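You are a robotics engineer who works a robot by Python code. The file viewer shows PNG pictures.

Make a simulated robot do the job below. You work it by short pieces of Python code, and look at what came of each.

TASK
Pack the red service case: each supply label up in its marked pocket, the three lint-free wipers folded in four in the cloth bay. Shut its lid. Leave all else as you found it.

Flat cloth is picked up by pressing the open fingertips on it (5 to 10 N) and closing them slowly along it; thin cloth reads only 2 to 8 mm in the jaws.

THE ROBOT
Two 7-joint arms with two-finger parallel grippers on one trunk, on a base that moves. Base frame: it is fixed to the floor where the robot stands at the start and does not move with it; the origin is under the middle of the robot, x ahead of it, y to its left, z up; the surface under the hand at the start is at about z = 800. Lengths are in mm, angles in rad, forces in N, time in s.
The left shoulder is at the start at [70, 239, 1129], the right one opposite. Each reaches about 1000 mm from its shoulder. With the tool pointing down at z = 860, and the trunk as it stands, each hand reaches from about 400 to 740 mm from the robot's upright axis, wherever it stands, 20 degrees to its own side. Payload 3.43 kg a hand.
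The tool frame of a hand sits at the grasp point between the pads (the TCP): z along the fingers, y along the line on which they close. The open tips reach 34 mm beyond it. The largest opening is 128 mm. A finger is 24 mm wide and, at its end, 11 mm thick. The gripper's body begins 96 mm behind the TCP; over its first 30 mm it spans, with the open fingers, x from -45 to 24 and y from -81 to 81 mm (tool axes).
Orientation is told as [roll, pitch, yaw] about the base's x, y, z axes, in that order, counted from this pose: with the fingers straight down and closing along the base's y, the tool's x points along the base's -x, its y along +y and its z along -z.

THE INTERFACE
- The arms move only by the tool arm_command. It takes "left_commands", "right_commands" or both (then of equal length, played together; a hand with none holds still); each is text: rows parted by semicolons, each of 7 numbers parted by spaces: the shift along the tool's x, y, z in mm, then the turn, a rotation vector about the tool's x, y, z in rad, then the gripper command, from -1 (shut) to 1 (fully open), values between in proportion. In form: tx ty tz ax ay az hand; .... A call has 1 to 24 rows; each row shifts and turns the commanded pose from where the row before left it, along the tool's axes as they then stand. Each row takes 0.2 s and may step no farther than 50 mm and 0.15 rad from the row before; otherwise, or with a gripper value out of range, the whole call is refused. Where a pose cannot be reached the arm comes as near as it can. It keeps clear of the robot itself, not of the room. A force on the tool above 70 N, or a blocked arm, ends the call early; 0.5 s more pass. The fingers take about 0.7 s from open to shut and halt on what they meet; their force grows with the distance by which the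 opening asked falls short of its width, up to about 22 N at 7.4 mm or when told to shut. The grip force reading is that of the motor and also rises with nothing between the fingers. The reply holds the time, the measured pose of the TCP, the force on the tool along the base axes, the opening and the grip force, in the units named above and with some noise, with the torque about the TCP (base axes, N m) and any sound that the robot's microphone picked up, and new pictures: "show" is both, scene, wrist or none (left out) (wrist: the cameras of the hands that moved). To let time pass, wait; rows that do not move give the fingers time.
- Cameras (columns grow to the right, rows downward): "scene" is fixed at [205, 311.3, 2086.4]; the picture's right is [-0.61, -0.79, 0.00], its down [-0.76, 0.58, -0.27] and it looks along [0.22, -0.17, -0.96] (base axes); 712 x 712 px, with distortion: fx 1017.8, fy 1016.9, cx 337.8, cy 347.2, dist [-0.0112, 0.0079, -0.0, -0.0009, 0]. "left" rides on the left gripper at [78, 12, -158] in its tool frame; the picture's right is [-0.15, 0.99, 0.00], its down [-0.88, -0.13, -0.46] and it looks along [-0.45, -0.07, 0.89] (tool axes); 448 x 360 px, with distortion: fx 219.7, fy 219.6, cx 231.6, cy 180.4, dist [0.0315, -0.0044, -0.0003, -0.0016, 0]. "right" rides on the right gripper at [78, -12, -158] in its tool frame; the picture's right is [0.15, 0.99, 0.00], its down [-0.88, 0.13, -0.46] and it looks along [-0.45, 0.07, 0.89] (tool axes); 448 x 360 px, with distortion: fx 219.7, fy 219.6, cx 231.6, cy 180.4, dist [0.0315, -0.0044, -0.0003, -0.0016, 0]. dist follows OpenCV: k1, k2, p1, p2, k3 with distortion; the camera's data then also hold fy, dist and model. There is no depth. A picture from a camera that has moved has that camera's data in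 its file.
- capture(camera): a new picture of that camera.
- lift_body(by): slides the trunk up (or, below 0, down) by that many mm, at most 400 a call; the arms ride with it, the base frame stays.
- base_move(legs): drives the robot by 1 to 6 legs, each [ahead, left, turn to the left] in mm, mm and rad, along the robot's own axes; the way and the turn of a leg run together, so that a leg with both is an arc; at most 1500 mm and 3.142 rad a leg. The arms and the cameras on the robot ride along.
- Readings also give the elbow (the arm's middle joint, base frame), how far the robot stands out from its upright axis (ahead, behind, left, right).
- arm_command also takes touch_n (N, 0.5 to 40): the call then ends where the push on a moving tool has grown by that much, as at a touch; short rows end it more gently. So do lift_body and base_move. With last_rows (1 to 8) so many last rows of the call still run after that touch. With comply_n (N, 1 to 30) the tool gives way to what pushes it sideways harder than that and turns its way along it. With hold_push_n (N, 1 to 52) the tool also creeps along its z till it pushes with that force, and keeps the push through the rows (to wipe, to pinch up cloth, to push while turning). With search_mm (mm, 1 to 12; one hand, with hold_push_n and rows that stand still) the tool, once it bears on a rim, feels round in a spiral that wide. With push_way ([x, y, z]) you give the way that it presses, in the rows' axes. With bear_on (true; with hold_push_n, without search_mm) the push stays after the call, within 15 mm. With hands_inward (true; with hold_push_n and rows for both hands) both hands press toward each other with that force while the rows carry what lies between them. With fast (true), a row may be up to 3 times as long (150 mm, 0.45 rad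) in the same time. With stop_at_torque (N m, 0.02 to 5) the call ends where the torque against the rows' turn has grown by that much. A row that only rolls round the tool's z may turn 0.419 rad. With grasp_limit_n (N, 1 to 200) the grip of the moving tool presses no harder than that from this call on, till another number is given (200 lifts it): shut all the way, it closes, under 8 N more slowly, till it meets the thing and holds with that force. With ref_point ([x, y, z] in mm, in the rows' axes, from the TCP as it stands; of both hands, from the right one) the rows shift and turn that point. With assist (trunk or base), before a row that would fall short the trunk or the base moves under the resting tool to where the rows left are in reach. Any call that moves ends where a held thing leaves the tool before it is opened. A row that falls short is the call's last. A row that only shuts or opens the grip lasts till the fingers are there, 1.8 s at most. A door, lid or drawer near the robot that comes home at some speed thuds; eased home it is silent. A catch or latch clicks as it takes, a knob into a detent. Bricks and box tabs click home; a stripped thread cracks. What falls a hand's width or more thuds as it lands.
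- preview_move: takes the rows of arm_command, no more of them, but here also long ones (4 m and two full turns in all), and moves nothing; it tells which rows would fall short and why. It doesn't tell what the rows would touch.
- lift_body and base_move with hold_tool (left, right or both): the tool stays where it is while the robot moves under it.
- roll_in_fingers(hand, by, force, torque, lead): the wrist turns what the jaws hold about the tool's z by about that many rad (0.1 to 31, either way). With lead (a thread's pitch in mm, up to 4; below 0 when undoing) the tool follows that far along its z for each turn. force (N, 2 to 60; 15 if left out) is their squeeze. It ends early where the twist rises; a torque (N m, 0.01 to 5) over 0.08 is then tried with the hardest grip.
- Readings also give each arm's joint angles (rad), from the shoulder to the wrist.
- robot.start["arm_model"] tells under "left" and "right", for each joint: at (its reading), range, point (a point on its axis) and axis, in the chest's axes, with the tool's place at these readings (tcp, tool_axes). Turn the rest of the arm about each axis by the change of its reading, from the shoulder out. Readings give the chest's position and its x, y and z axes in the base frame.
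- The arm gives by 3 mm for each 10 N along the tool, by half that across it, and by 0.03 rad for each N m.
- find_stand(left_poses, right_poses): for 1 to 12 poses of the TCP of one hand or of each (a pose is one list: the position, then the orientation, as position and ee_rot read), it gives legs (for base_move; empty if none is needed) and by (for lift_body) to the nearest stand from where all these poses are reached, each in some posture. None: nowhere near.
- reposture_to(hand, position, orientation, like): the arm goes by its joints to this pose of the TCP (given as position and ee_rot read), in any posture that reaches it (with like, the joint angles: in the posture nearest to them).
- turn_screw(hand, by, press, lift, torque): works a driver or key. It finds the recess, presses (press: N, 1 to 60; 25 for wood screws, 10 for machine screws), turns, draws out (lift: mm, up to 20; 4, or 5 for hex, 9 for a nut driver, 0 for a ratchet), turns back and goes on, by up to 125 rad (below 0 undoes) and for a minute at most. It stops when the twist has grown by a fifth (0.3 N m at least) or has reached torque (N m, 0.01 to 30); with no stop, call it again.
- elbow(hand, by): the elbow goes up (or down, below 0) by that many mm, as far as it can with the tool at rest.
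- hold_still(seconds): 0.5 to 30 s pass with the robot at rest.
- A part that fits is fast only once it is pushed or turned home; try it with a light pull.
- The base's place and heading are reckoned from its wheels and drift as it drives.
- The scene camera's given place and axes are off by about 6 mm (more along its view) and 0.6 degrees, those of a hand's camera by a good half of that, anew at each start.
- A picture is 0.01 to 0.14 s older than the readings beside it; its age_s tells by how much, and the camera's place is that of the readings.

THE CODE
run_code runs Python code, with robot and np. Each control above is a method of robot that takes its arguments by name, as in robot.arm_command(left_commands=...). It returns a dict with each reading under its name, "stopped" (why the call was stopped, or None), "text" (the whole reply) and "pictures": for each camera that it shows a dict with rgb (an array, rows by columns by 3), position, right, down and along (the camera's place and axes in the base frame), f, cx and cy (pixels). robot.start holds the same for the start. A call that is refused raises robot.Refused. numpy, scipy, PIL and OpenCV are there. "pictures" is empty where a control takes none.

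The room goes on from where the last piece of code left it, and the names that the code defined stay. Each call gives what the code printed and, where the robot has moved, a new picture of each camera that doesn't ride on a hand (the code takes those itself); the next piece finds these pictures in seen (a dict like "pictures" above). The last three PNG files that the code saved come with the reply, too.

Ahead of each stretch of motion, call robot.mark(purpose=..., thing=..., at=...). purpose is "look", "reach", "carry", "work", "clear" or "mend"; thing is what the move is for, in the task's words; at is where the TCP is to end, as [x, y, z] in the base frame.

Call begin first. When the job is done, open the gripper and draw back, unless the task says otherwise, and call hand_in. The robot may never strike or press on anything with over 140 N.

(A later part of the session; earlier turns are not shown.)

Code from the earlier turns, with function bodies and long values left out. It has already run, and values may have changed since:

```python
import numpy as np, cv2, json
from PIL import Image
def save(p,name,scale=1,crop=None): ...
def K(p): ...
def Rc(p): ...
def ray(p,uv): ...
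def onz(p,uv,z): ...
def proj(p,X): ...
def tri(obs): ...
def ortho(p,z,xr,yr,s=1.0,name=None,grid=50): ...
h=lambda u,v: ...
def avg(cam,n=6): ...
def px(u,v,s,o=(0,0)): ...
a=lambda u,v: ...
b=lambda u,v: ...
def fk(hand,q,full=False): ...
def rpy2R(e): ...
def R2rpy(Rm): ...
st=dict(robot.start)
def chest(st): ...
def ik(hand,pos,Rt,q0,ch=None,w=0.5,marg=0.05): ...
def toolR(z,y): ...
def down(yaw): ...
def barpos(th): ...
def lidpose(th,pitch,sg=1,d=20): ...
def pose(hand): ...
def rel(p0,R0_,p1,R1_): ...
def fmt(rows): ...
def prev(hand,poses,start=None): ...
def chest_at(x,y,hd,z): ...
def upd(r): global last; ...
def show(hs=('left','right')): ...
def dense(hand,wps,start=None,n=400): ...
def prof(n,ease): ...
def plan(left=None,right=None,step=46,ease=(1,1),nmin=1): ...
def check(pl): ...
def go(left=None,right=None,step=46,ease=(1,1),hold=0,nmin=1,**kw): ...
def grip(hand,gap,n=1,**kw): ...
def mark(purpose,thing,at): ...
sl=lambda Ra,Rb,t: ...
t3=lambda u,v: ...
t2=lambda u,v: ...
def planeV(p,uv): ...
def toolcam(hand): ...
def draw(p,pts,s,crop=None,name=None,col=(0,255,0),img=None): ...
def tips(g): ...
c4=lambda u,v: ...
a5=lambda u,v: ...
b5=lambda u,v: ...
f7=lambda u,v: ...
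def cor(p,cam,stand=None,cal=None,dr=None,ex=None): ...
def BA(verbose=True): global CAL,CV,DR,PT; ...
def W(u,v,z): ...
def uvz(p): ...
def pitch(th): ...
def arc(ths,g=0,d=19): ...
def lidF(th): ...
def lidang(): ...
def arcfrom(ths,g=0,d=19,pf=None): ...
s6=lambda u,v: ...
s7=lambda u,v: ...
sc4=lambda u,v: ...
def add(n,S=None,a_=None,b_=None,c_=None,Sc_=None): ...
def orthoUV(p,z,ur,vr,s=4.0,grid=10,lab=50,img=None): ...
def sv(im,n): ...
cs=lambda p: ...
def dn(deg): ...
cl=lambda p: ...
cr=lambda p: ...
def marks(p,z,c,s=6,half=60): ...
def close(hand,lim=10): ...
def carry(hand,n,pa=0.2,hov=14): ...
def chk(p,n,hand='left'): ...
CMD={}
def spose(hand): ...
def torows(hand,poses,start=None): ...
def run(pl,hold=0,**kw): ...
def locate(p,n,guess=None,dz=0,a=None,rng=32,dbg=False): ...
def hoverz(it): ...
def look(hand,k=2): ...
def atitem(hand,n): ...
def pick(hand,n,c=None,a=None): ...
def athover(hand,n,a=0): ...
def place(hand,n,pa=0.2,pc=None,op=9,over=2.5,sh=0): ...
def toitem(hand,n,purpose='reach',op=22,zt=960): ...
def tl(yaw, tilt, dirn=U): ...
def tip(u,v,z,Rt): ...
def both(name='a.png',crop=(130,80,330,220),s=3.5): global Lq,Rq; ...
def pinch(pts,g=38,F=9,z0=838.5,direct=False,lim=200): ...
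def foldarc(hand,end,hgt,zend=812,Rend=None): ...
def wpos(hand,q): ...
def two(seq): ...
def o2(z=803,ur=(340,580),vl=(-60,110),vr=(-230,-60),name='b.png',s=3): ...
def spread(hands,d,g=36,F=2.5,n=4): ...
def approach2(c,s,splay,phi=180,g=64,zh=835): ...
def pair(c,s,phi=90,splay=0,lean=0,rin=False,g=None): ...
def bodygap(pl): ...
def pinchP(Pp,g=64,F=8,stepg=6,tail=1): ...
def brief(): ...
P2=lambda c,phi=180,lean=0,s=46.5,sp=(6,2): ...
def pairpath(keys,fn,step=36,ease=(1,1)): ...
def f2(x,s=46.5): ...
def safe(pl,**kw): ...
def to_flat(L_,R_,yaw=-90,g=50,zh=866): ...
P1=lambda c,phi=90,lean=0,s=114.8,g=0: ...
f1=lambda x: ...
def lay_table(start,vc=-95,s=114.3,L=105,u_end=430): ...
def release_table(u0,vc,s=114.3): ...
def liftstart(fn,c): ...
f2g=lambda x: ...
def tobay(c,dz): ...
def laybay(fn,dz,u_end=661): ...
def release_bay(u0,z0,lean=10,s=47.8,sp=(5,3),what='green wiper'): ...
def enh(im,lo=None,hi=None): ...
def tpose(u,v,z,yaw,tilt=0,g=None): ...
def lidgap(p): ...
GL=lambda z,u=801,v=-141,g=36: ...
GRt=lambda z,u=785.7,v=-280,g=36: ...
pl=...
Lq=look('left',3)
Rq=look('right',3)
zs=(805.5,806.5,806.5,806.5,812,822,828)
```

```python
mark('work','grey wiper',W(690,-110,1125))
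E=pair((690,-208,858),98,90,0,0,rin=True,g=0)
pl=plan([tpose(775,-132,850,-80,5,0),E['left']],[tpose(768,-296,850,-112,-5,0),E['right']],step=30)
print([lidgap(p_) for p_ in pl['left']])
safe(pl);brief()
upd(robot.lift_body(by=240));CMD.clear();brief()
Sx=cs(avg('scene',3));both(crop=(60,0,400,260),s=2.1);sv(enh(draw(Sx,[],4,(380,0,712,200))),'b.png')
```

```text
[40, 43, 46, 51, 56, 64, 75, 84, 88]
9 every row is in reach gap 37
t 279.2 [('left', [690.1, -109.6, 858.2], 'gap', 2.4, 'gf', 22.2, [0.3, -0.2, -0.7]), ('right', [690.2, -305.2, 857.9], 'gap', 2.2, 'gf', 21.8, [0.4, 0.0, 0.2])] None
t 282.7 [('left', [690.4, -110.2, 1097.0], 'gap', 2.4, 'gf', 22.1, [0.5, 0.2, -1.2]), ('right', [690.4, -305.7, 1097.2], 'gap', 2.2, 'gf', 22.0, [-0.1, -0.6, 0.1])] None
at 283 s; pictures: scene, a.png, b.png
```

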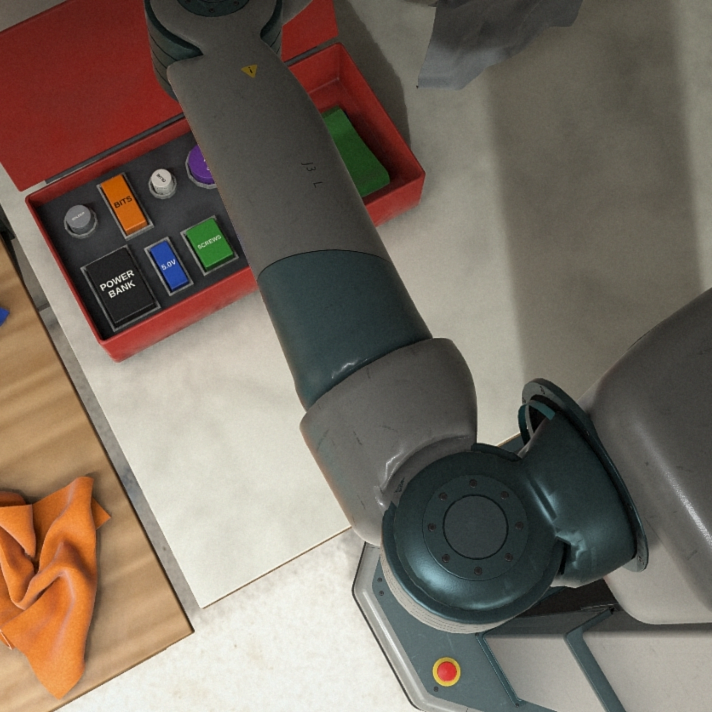

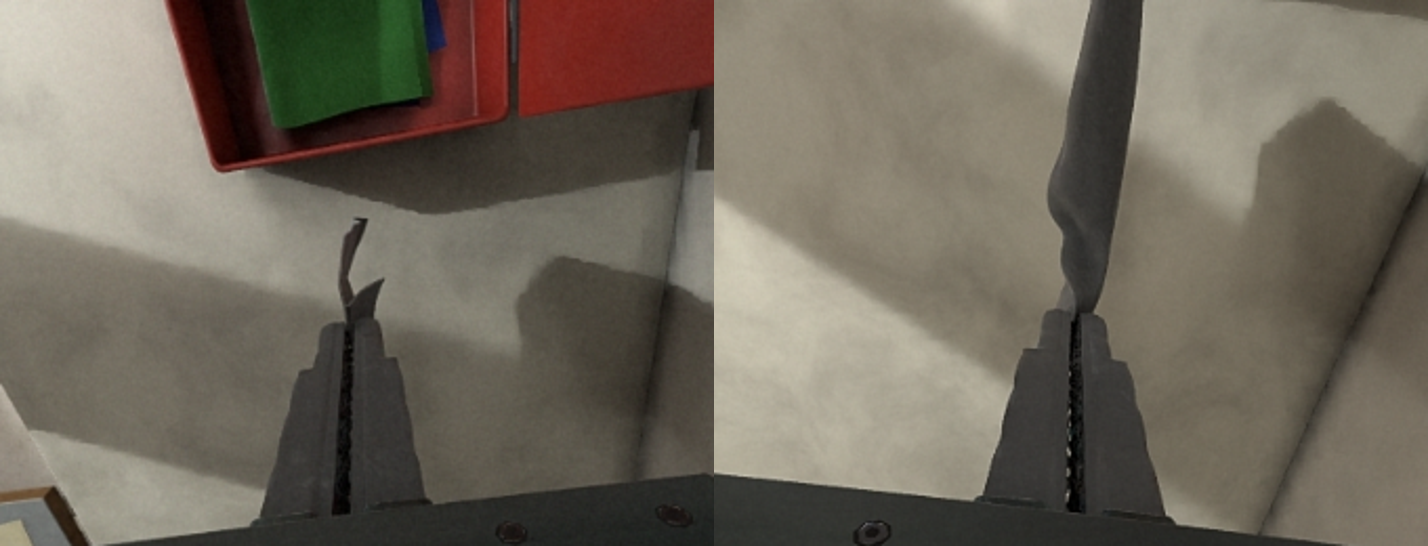

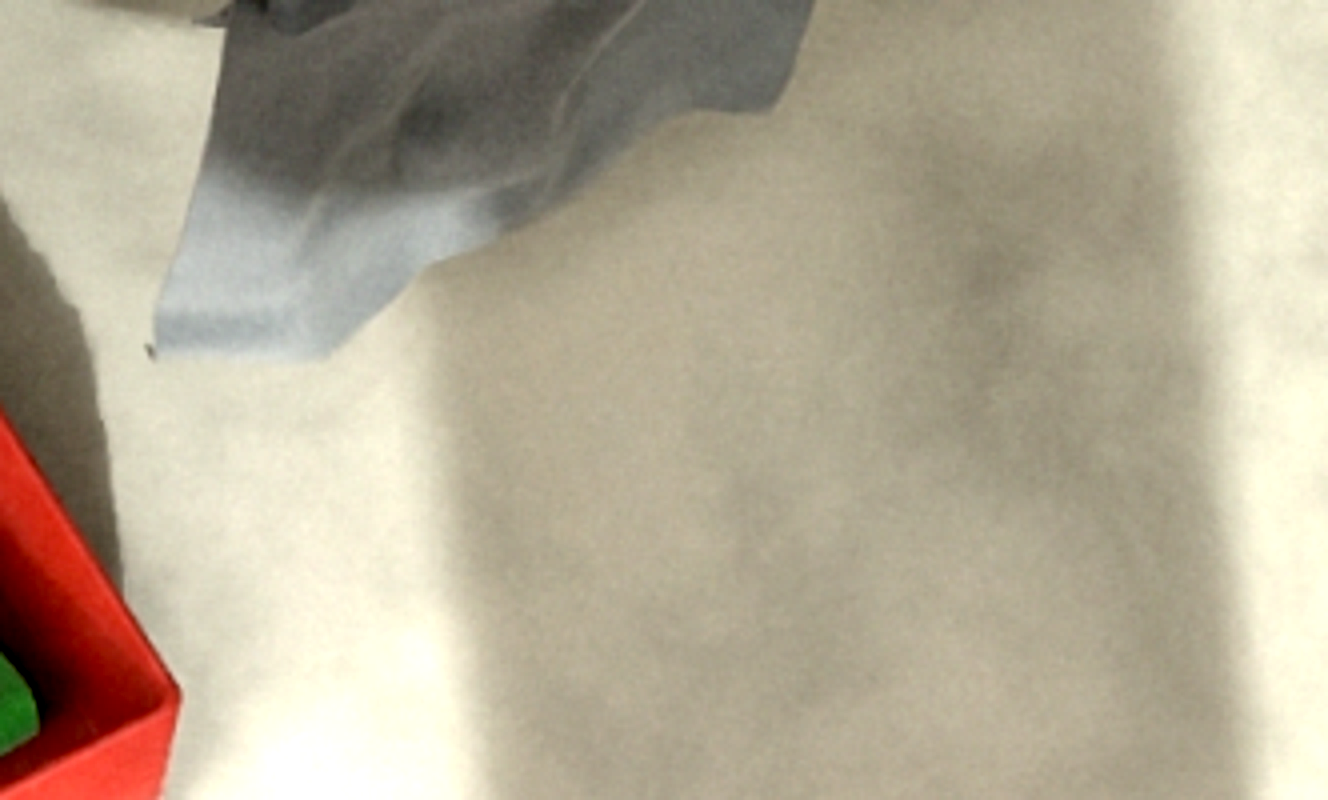

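```python
f3=lambda x:pair(x[:3],x[5],x[3],0,x[4],rin=True,g=0)
k0=[(690,-208,1097,90,0,98),(560,-190,1075,90,-5,102),(445,-180,1040,90,-12,104)]
k1_=[k0[-1],(455,-180,1008,90,-12,104),(510,-180,965,90,-10,104),(600,-182,885,90,-5,104),(665,-185,822,90,0,104),(690,-185,806,90,0,104)]
print(check(pairpath(k0+k1_[1:],f3)))
mark('work','grey wiper',W(690,-81,840))
safe(pairpath(k0,f3,40));brief()
Sx=cs(avg('scene',3));both(crop=(60,0,400,260),s=2.1)
```

```text
(18, 'every row is in reach')
8 every row is in reach gap 49
t 285.9 [('left', [443.4, -77.3, 1040.9], 'gap', 2.4, 'gf', 22.1, [0.0, -3.9, -1.1]), ('right', [443.4, -282.5, 1039.3], 'gap', 2.2, 'gf', 21.5, [0.6, 2.1, -0.1])] None
at 287 s; pictures: scene, a.png
```

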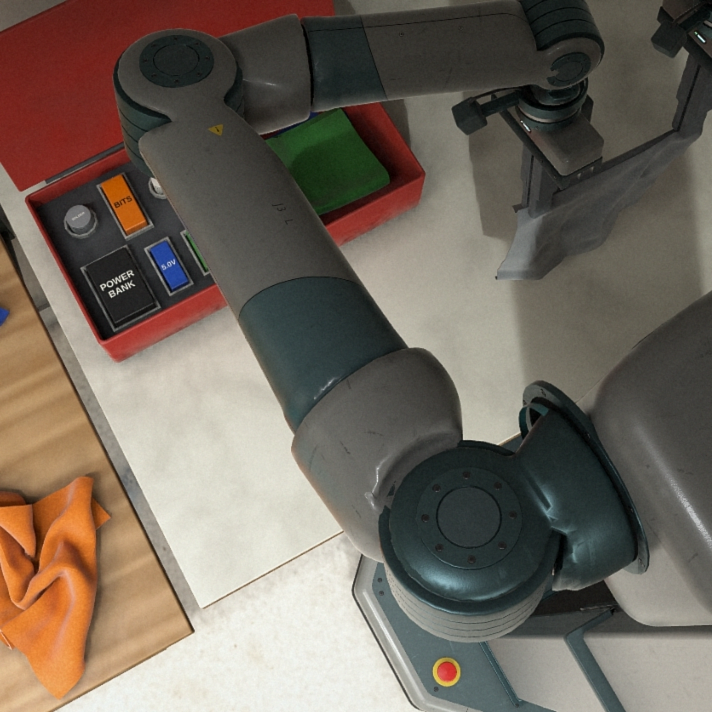

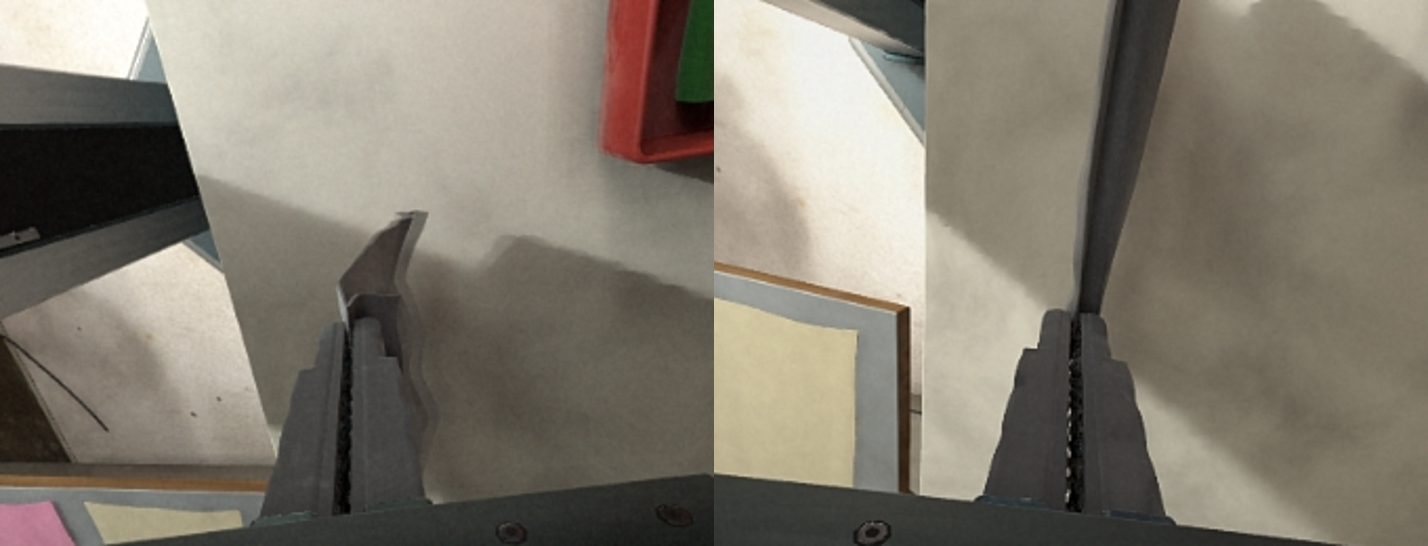

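```python
Sx=cs(avg('scene',6));Lq=look('left',4)
sv(np.hstack([enh(draw(Sx,[],4,(480,110,712,300))),enh(draw(Lq,[],760/120,(200,85,290,205)))]),'b.png')
```

```text
at 289 s; pictures: b.png
```

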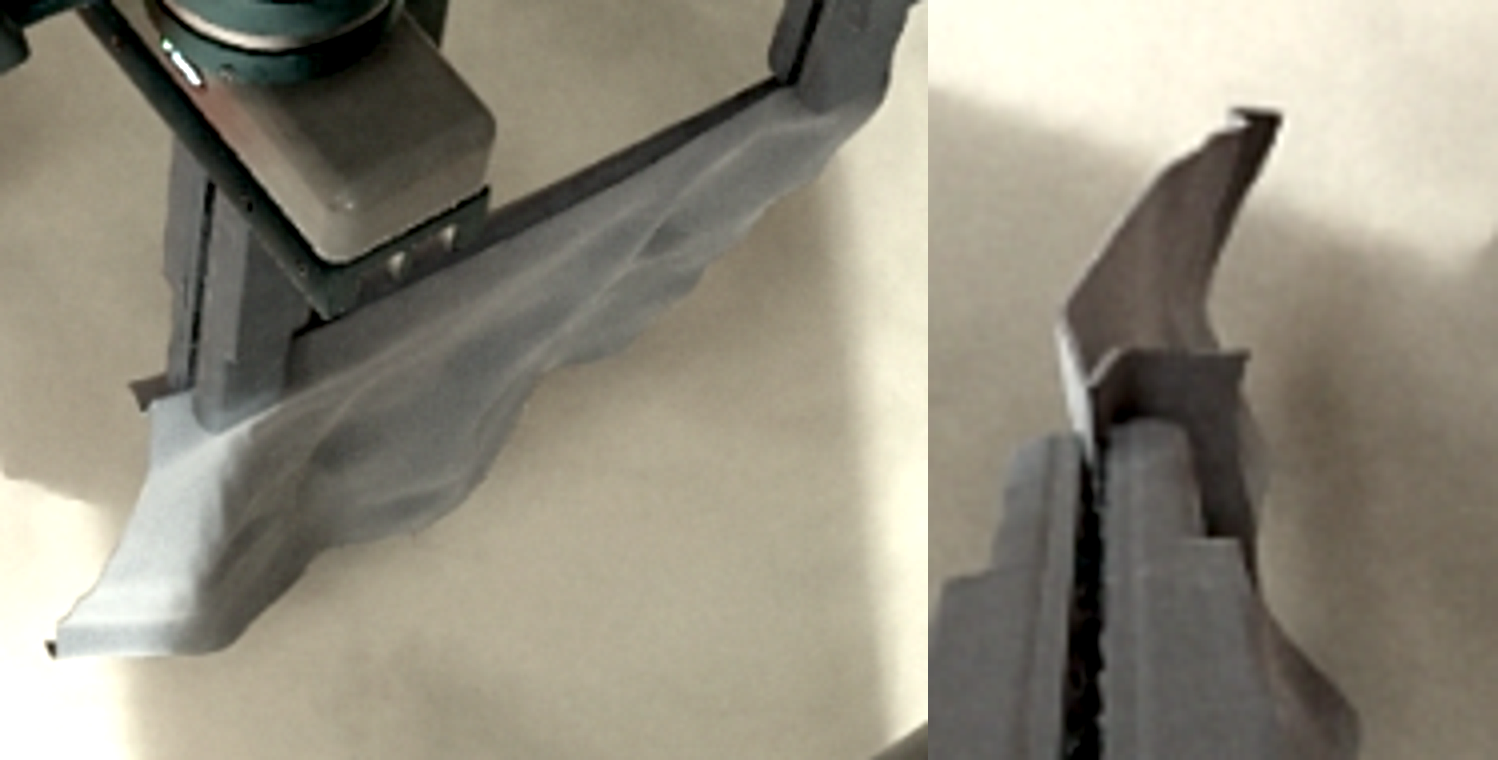

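```python
k1_=[(444,-180,1040,90,-12,102.6),(440,-180,1016,90,-12,101.5),(470,-180,994,90,-11,101.5),(520,-180,962,90,-9,101.5),(600,-180,886,90,-5,101.5),(662,-180,822,90,0,101.5),(690,-180,805.5,90,0,101.5)]
safe(pairpath(k1_,f3,24));brief()
Sx=cs(avg('scene',3));Lq=look('left');Rq=look('right')
sv(np.hstack([orthoUV(Sx,801,(420,760),(-350,-20),2,grid=25),orthoUV(Lq,801,(420,760),(-200,-20),2,grid=25),orthoUV(Rq,801,(420,760),(-350,-170),2,grid=25)]),'b.png')
```

```text
16 every row is in reach gap 55
t 293.2 [('left', [688.6, -79.8, 806.4], 'gap', 2.4, 'gf', 22.2, [-0.2, -2.4, -0.6]), ('right', [692.2, -283.7, 806.1], 'gap', 2.2, 'gf', 22.1, [-0.3, 2.3, 1.4])] None
at 293 s; pictures: scene, b.png
```

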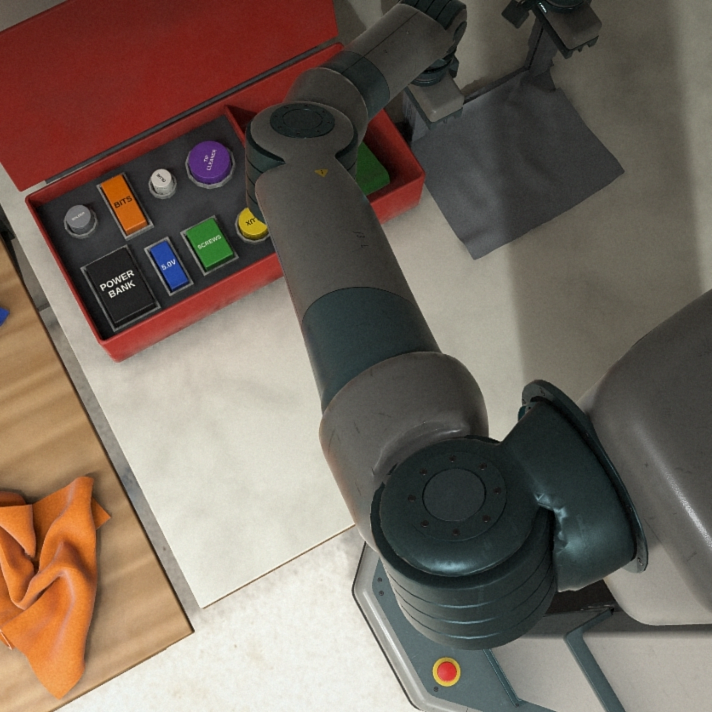

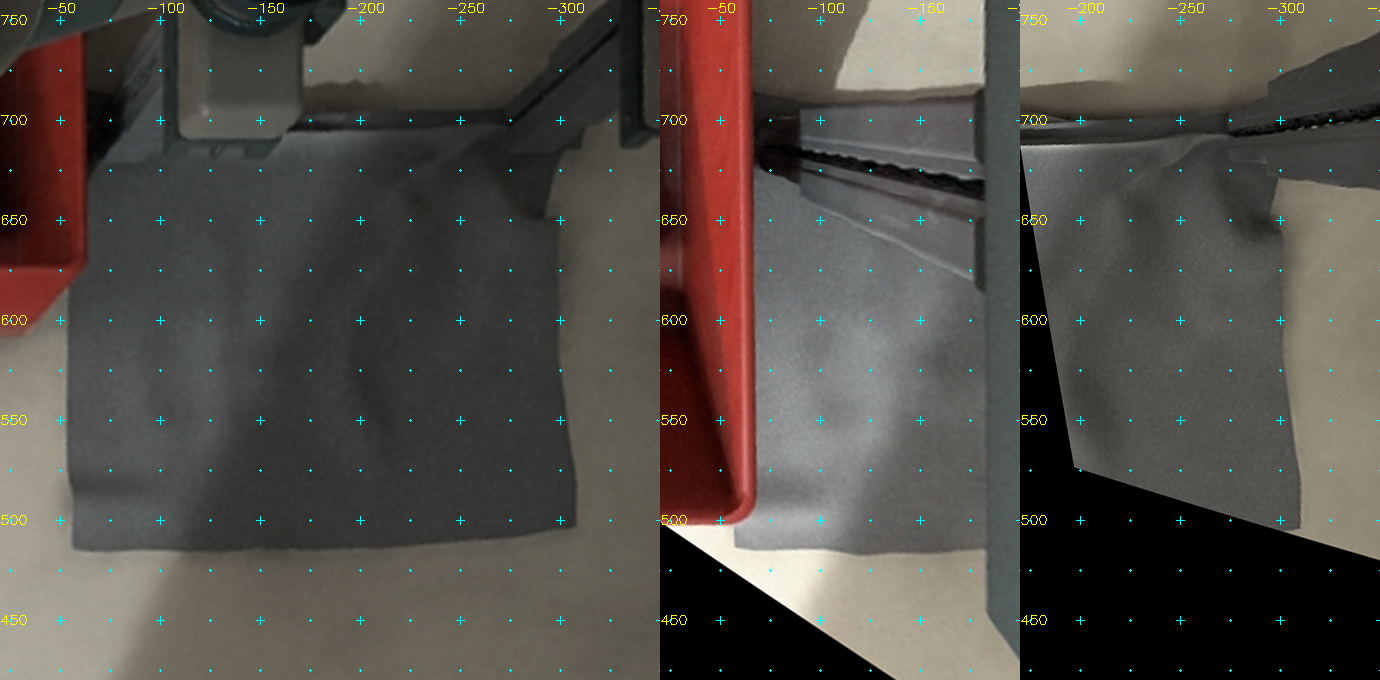

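```python
mark('clear','grey wiper',W(706,-80,837))
go(*two([pair((690,-181,803),101.5,90.5,rin=True,g=0)]))
spread(('left','right'),(16,0))
mark('reach','grey wiper',W(615,-72,836))
go(*two([pair((704,-181,828),102,90,rin=True,g=40),pair((660,-179,850),105,91,rin=True,g=48),pair((620,-178,836),106,92,rin=True,g=50)]),step=36);brief()
Sx=cs(avg('scene',3));Lq=look('left');Rq=look('right')
sv(np.hstack([orthoUV(Sx,801,(450,790),(-350,-20),2,grid=10),orthoUV(Lq,801,(450,790),(-200,-20),2,grid=10),orthoUV(Rq,801,(450,790),(-350,-170),2,grid=10)]),'b.png')
```

```text
left [685.9, -185.7, 837.1] [0.002, 0.002, -1.716] F [-0.2, 0.0, -1.1] T [-0.02, -0.03, 0.0] gap 35.6 gf 0.1 q [1.08, -0.131, -1.84, 0.757, 1.344, -1.091, -0.546] el [535.0, 75.0, 1238.0]
right [655.0, -388.4, 836.9] [0.002, -0.002, -1.716] F [-0.1, -0.2, 0.0] T [0.03, 0.03, 0.02] gap 35.6 gf 0.0 q [0.981, 0.604, -1.562, 1.229, -1.953, 1.107, -0.866] el [381.9, -516.0, 1237.0]
t 295.4 stopped None []
t 297.6 [('left', [616.2, -73.1, 835.3], 'gap', 48.8, 'gf', 0.1, [0.5, -0.2, -1.0]), ('right', [623.4, -283.1, 836.4], 'gap', 48.6, 'gf', 0.1, [0.1, 0.3, 0.4])] None
at 298 s; pictures: scene, b.png
```

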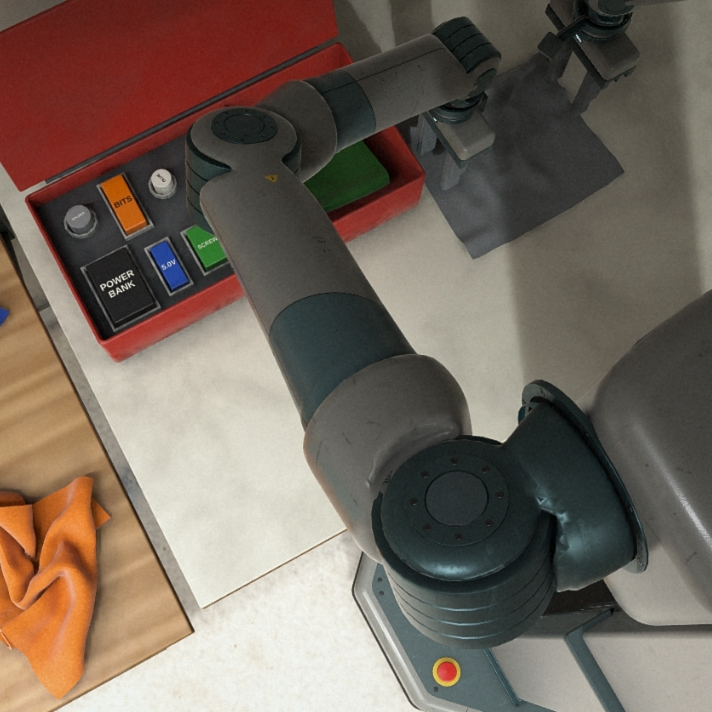

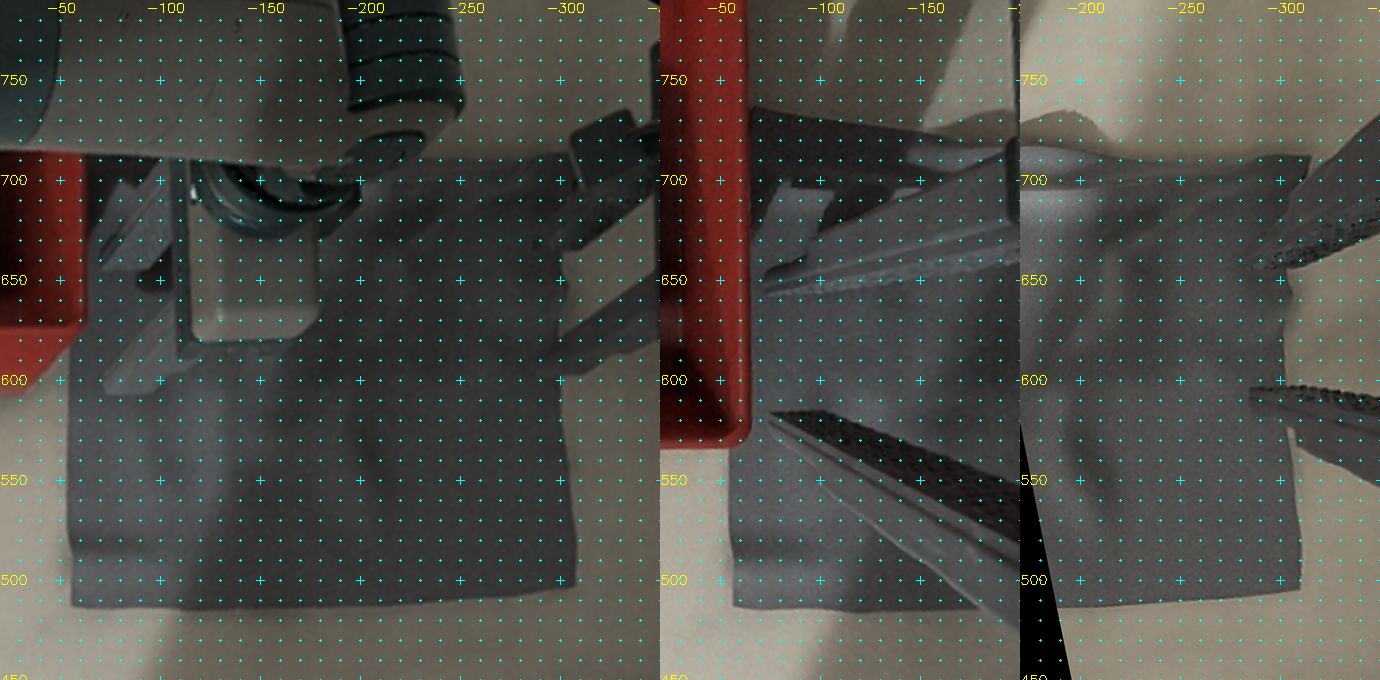

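```python
pinchP(P1((619.5,-177.5,804.8),92.1,s=106.5,g=50),g=50,F=8)
if min(st['left_finger_gap'],st['right_finger_gap'])>1.5:
    f1=lambda x:P1(x[:3],x[3],x[4],s=106.5+(x[2]-806)/130*1.5)
    mark('work','grey wiper',W(600,-71,965))
    pre=[f1((619.5,-177.5,z,92.1,0)) for z in(804.5,806,806)]
    pl=pairpath([(619.5,-177.5,806,92.1,0),(619.5,-177.5,870,92.1,0),(605,-175,942,91.5,2)],f1,32)
    safe({hd:[q[hd] for q in pre]+pl[hd] for hd in pl});brief()
both(crop=(110,40,350,230),s=3);Sx=cs(avg('scene',3));sv(enh(draw(Sx,[],4,(400,30,680,250))),'b.png')
```

```text
t 305.7 [('left', [616.8, -71.2, 801.9], 'gap', 2.4, 'gf', 21.5, [-0.4, -0.4, 7.8]), ('right', [624.1, -284.0, 801.2], 'gap', 8.4, 'gf', 11.2, [0.7, -0.9, 8.0])] None
9 every row is in reach gap 65
t 308.0 [('left', [600.7, -66.2, 938.6], 'gap', 2.4, 'gf', 21.6, [0.2, 0.0, -1.5]), ('right', [607.5, -283.5, 938.8], 'gap', 8.0, 'gf', 10.4, [0.0, -0.2, 0.0])] None
at 309 s; pictures: scene, a.png, b.png
```

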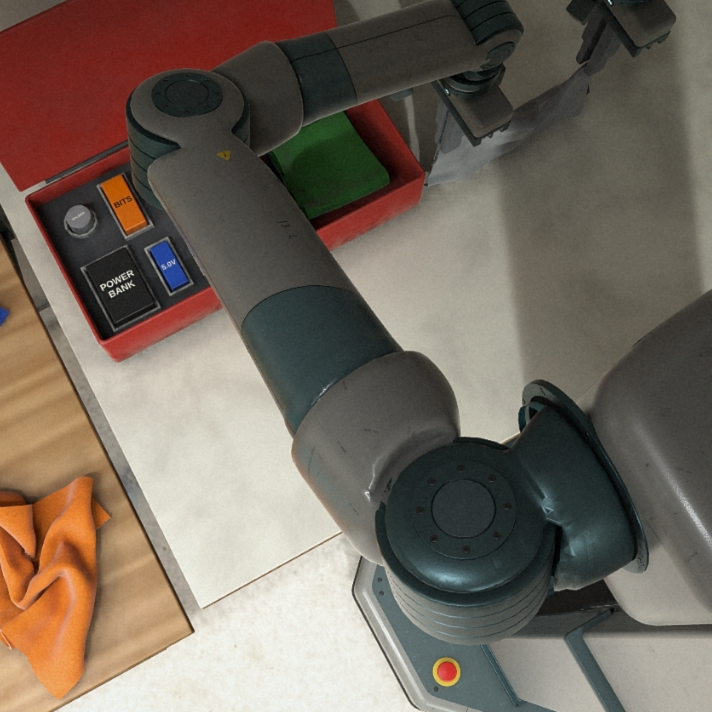

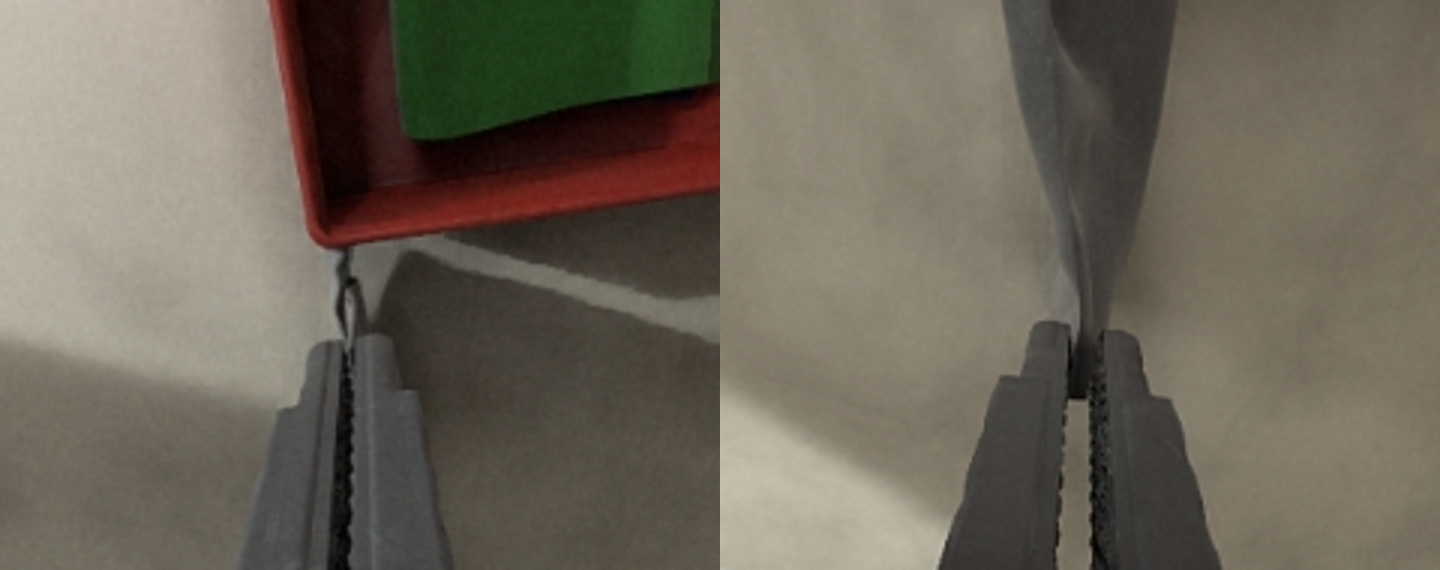

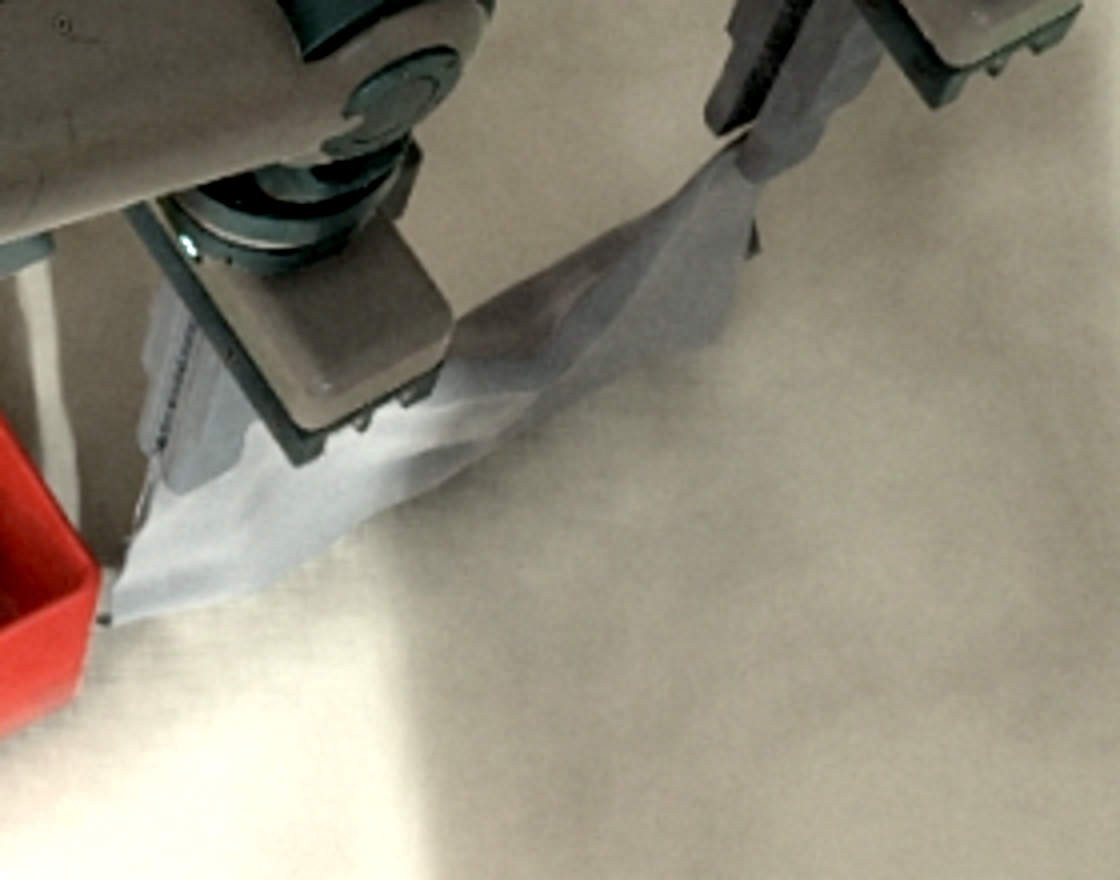

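```python
mark('work','grey wiper',W(430,0,843))
safe(lay_table([(604,-175,939,91.5,2),(562,-163,936,91,6)],vc=-110,s=109,L=107));brief()
Sx=cs(avg('scene',3));Lq=look('left');Rq=look('right');o2(803,(380,590),(-130,50),(-270,-100))
```

```text
14 every row is in reach gap 69
t 312.5 [('left', [430.7, -1.4, 809.1], 'gap', 2.4, 'gf', 22.0, [1.1, -0.3, -0.5]), ('right', [430.5, -219.1, 809.0], 'gap', 8.2, 'gf', 9.8, [0.4, 0.6, 0.4])] None
at 312 s; pictures: scene, b.png
```

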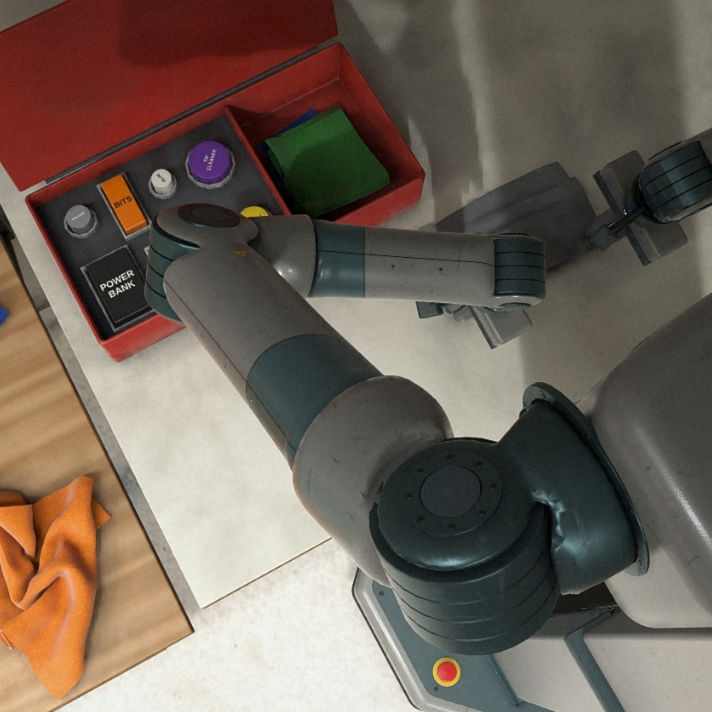

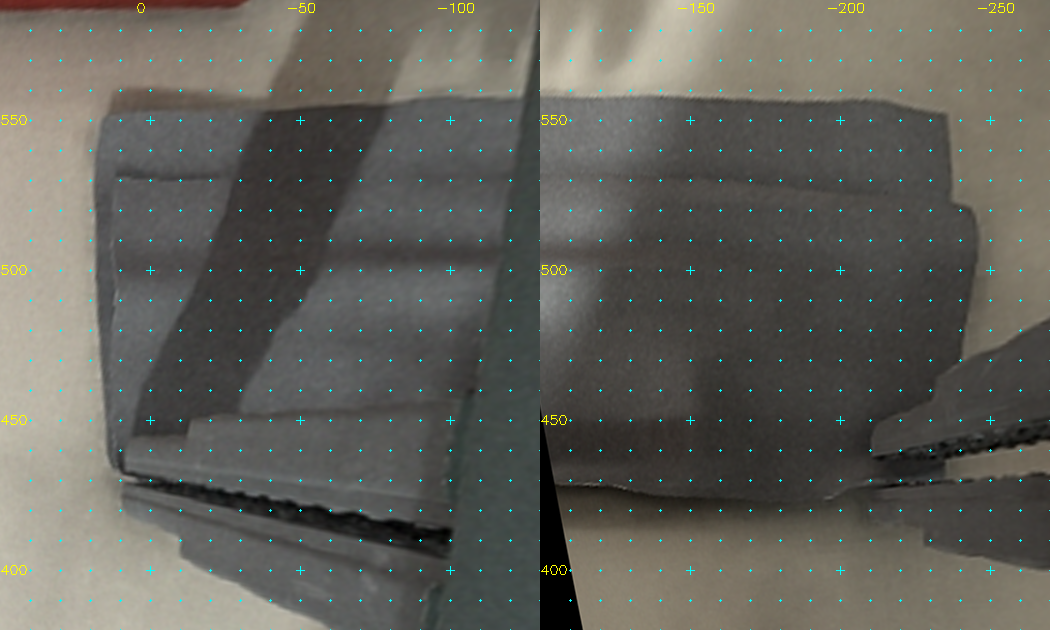

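```python
import inspect
print(uvz(pose('left')[0]),uvz(pose('right')[0]))
```

```text
[424.7  -1.4 842.6] [ 424.5 -219.3  842.5]
at 312 s; pictures: none, as the robot has not moved
```

```python
Lq=look('left');Rq=look('right');S=cs(avg('scene',4))
sv(np.hstack([draw(Lq,[],2,(0,0,448,360)),draw(Rq,[],2,(0,0,448,360))]),'a.png')
sv(np.hstack([orthoUV(Lq,803,(400,600),(-140,60),4),orthoUV(Rq,803,(400,600),(-290,-90),4)]),'b.png')
sv(orthoUV(S,803,(350,850),(-350,480),1.7,grid=50),'c.png')
```

```text
at 312 s; pictures: a.png, b.png, c.png
```

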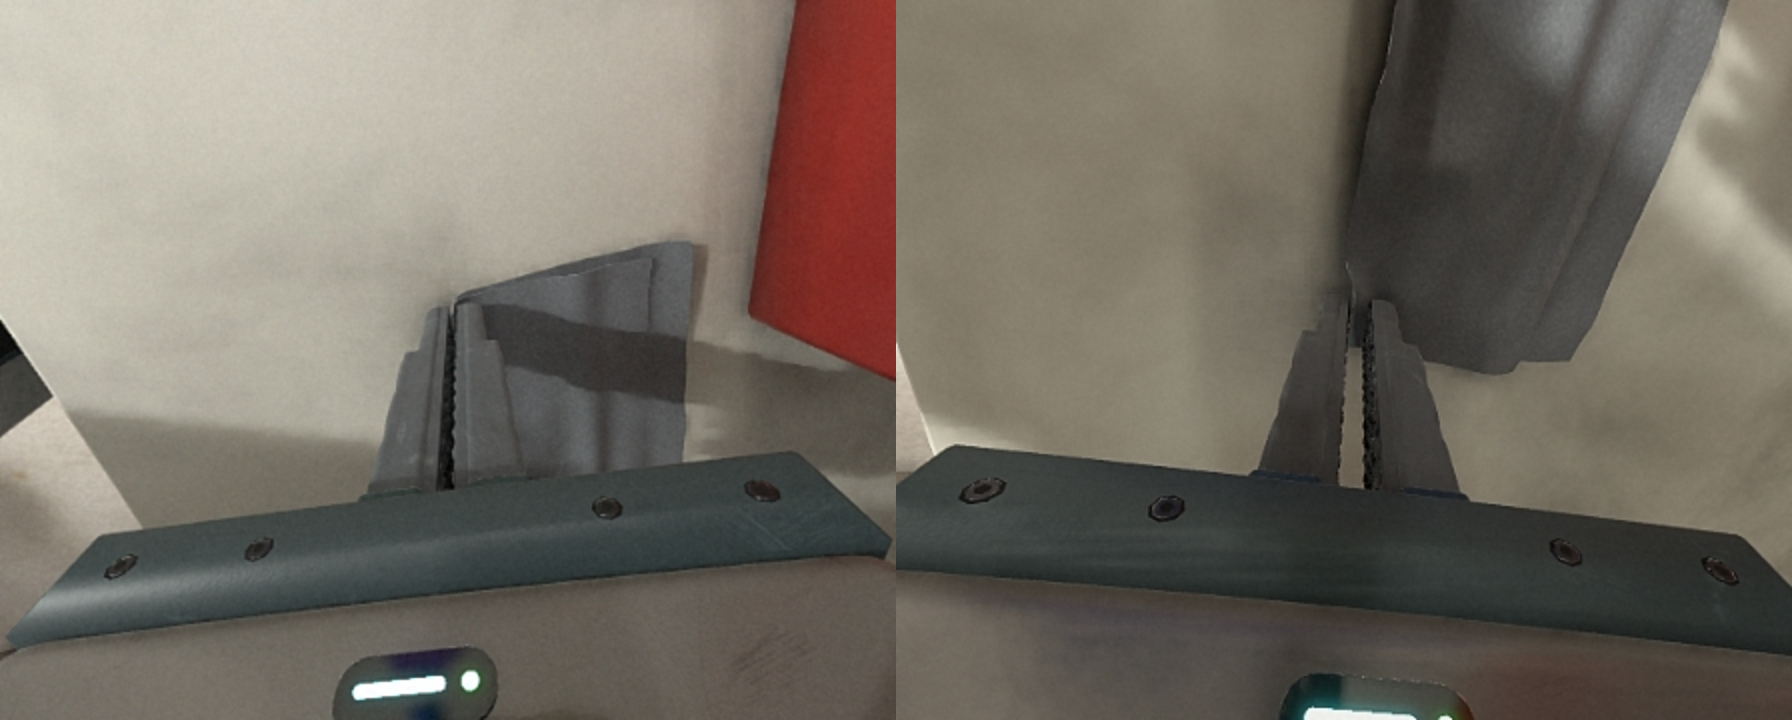

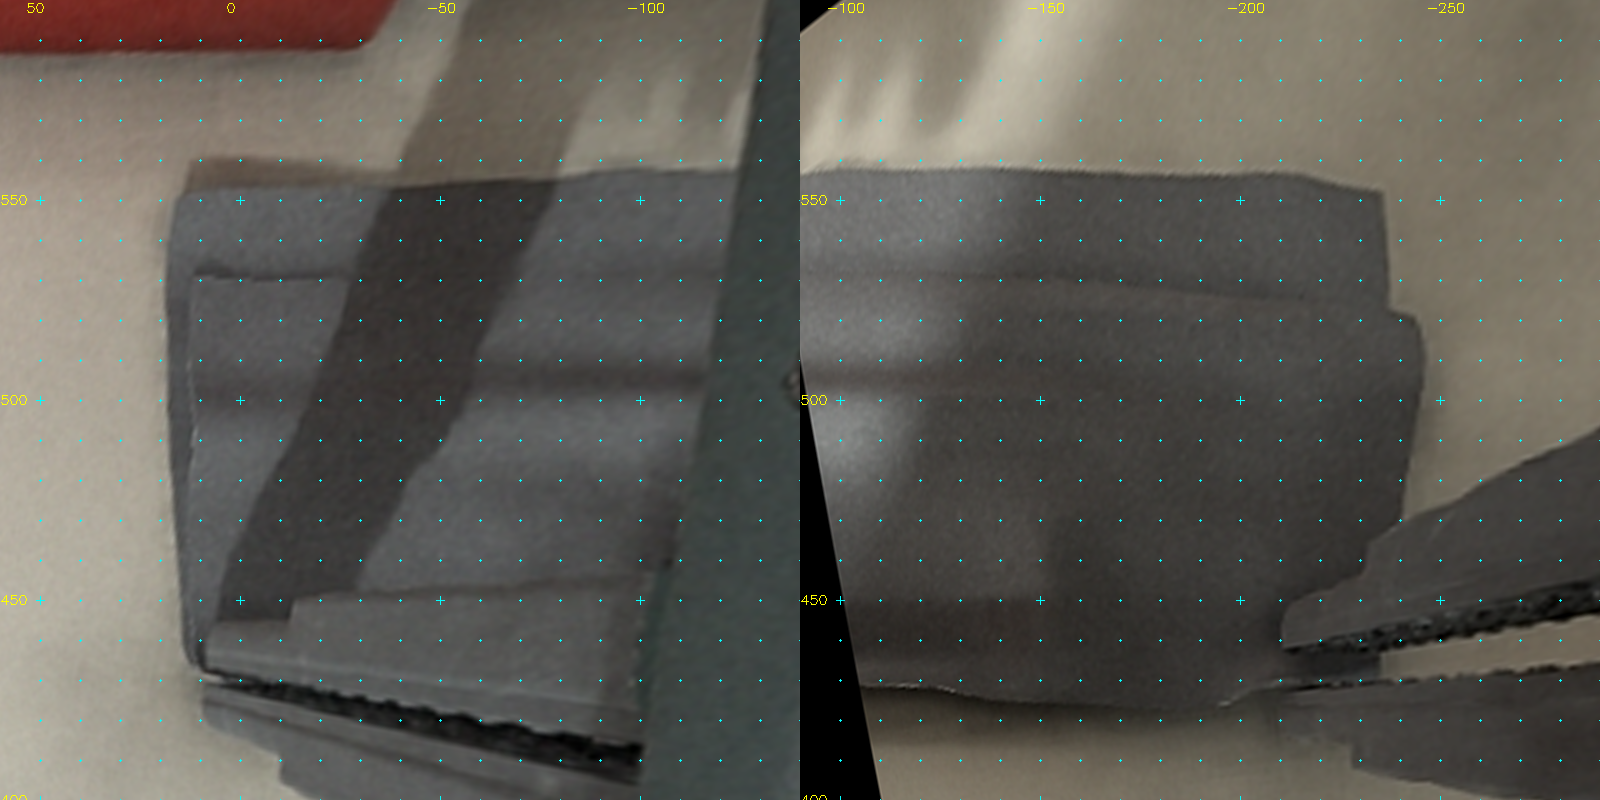

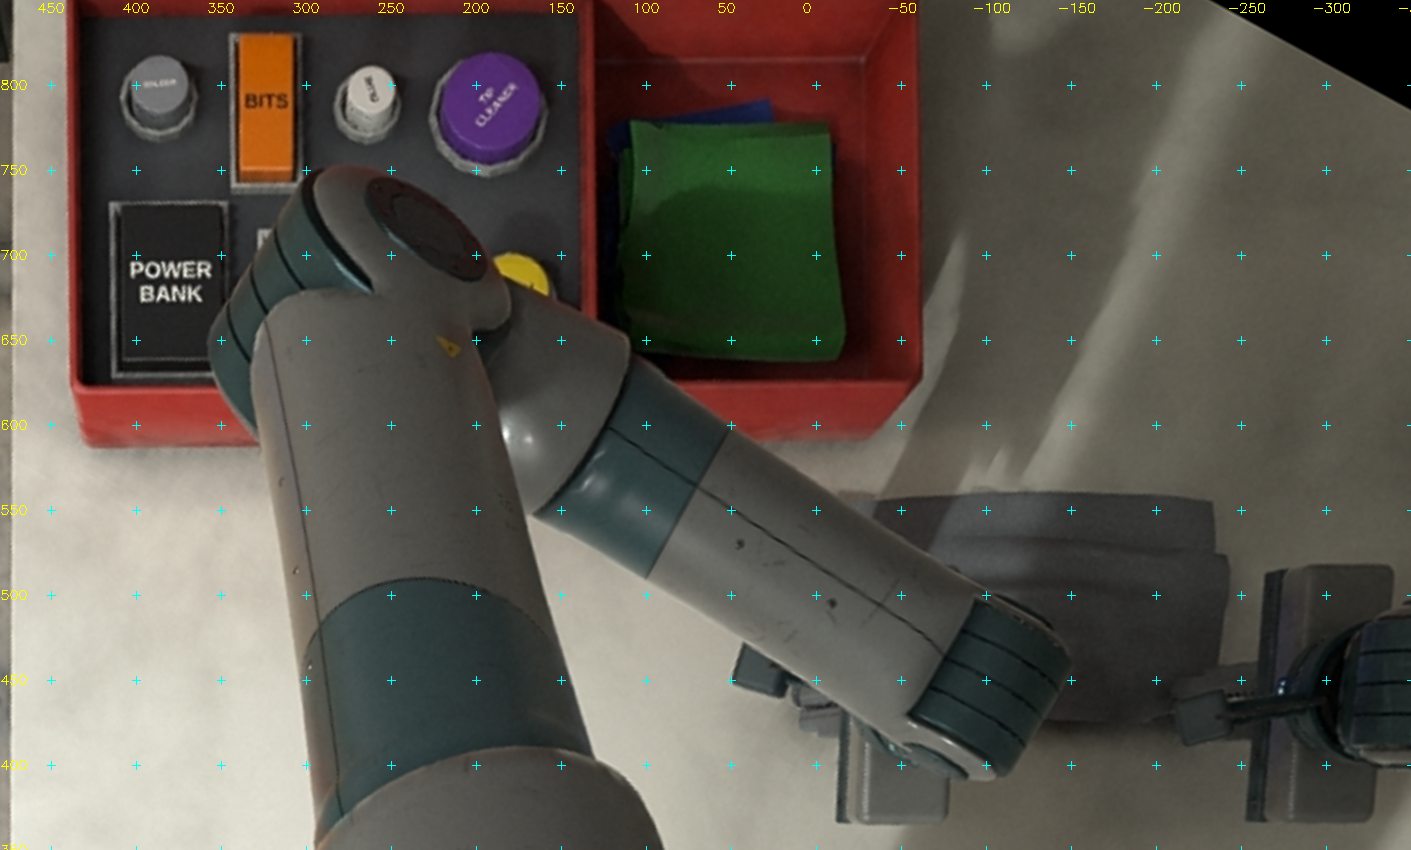

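```python
La=[look('left') for _ in range(8)];Ra=[look('right') for _ in range(8)]
Lm=np.mean([p['rgb'] for p in La],0);Rm=np.mean([p['rgb'] for p in Ra],0)
def cz(im,b,s,lo,hi):
    c=im[b[1]:b[3],b[0]:b[2]];c=cv2.resize(c.astype('f4'),None,fx=s,fy=s,interpolation=cv2.INTER_CUBIC)
    return np.clip((c-lo)/(hi-lo)*255,0,255).astype('u1')
sv(np.hstack([cz(Lm,(260,100,370,200),8,40,130),cz(Rm,(270,110,380,210),8,35,100)]),'a.png')
sv(cz(Rm,(220,0,430,200),5,30,120),'b.png')
```

```text
at 312 s; pictures: a.png, b.png
```

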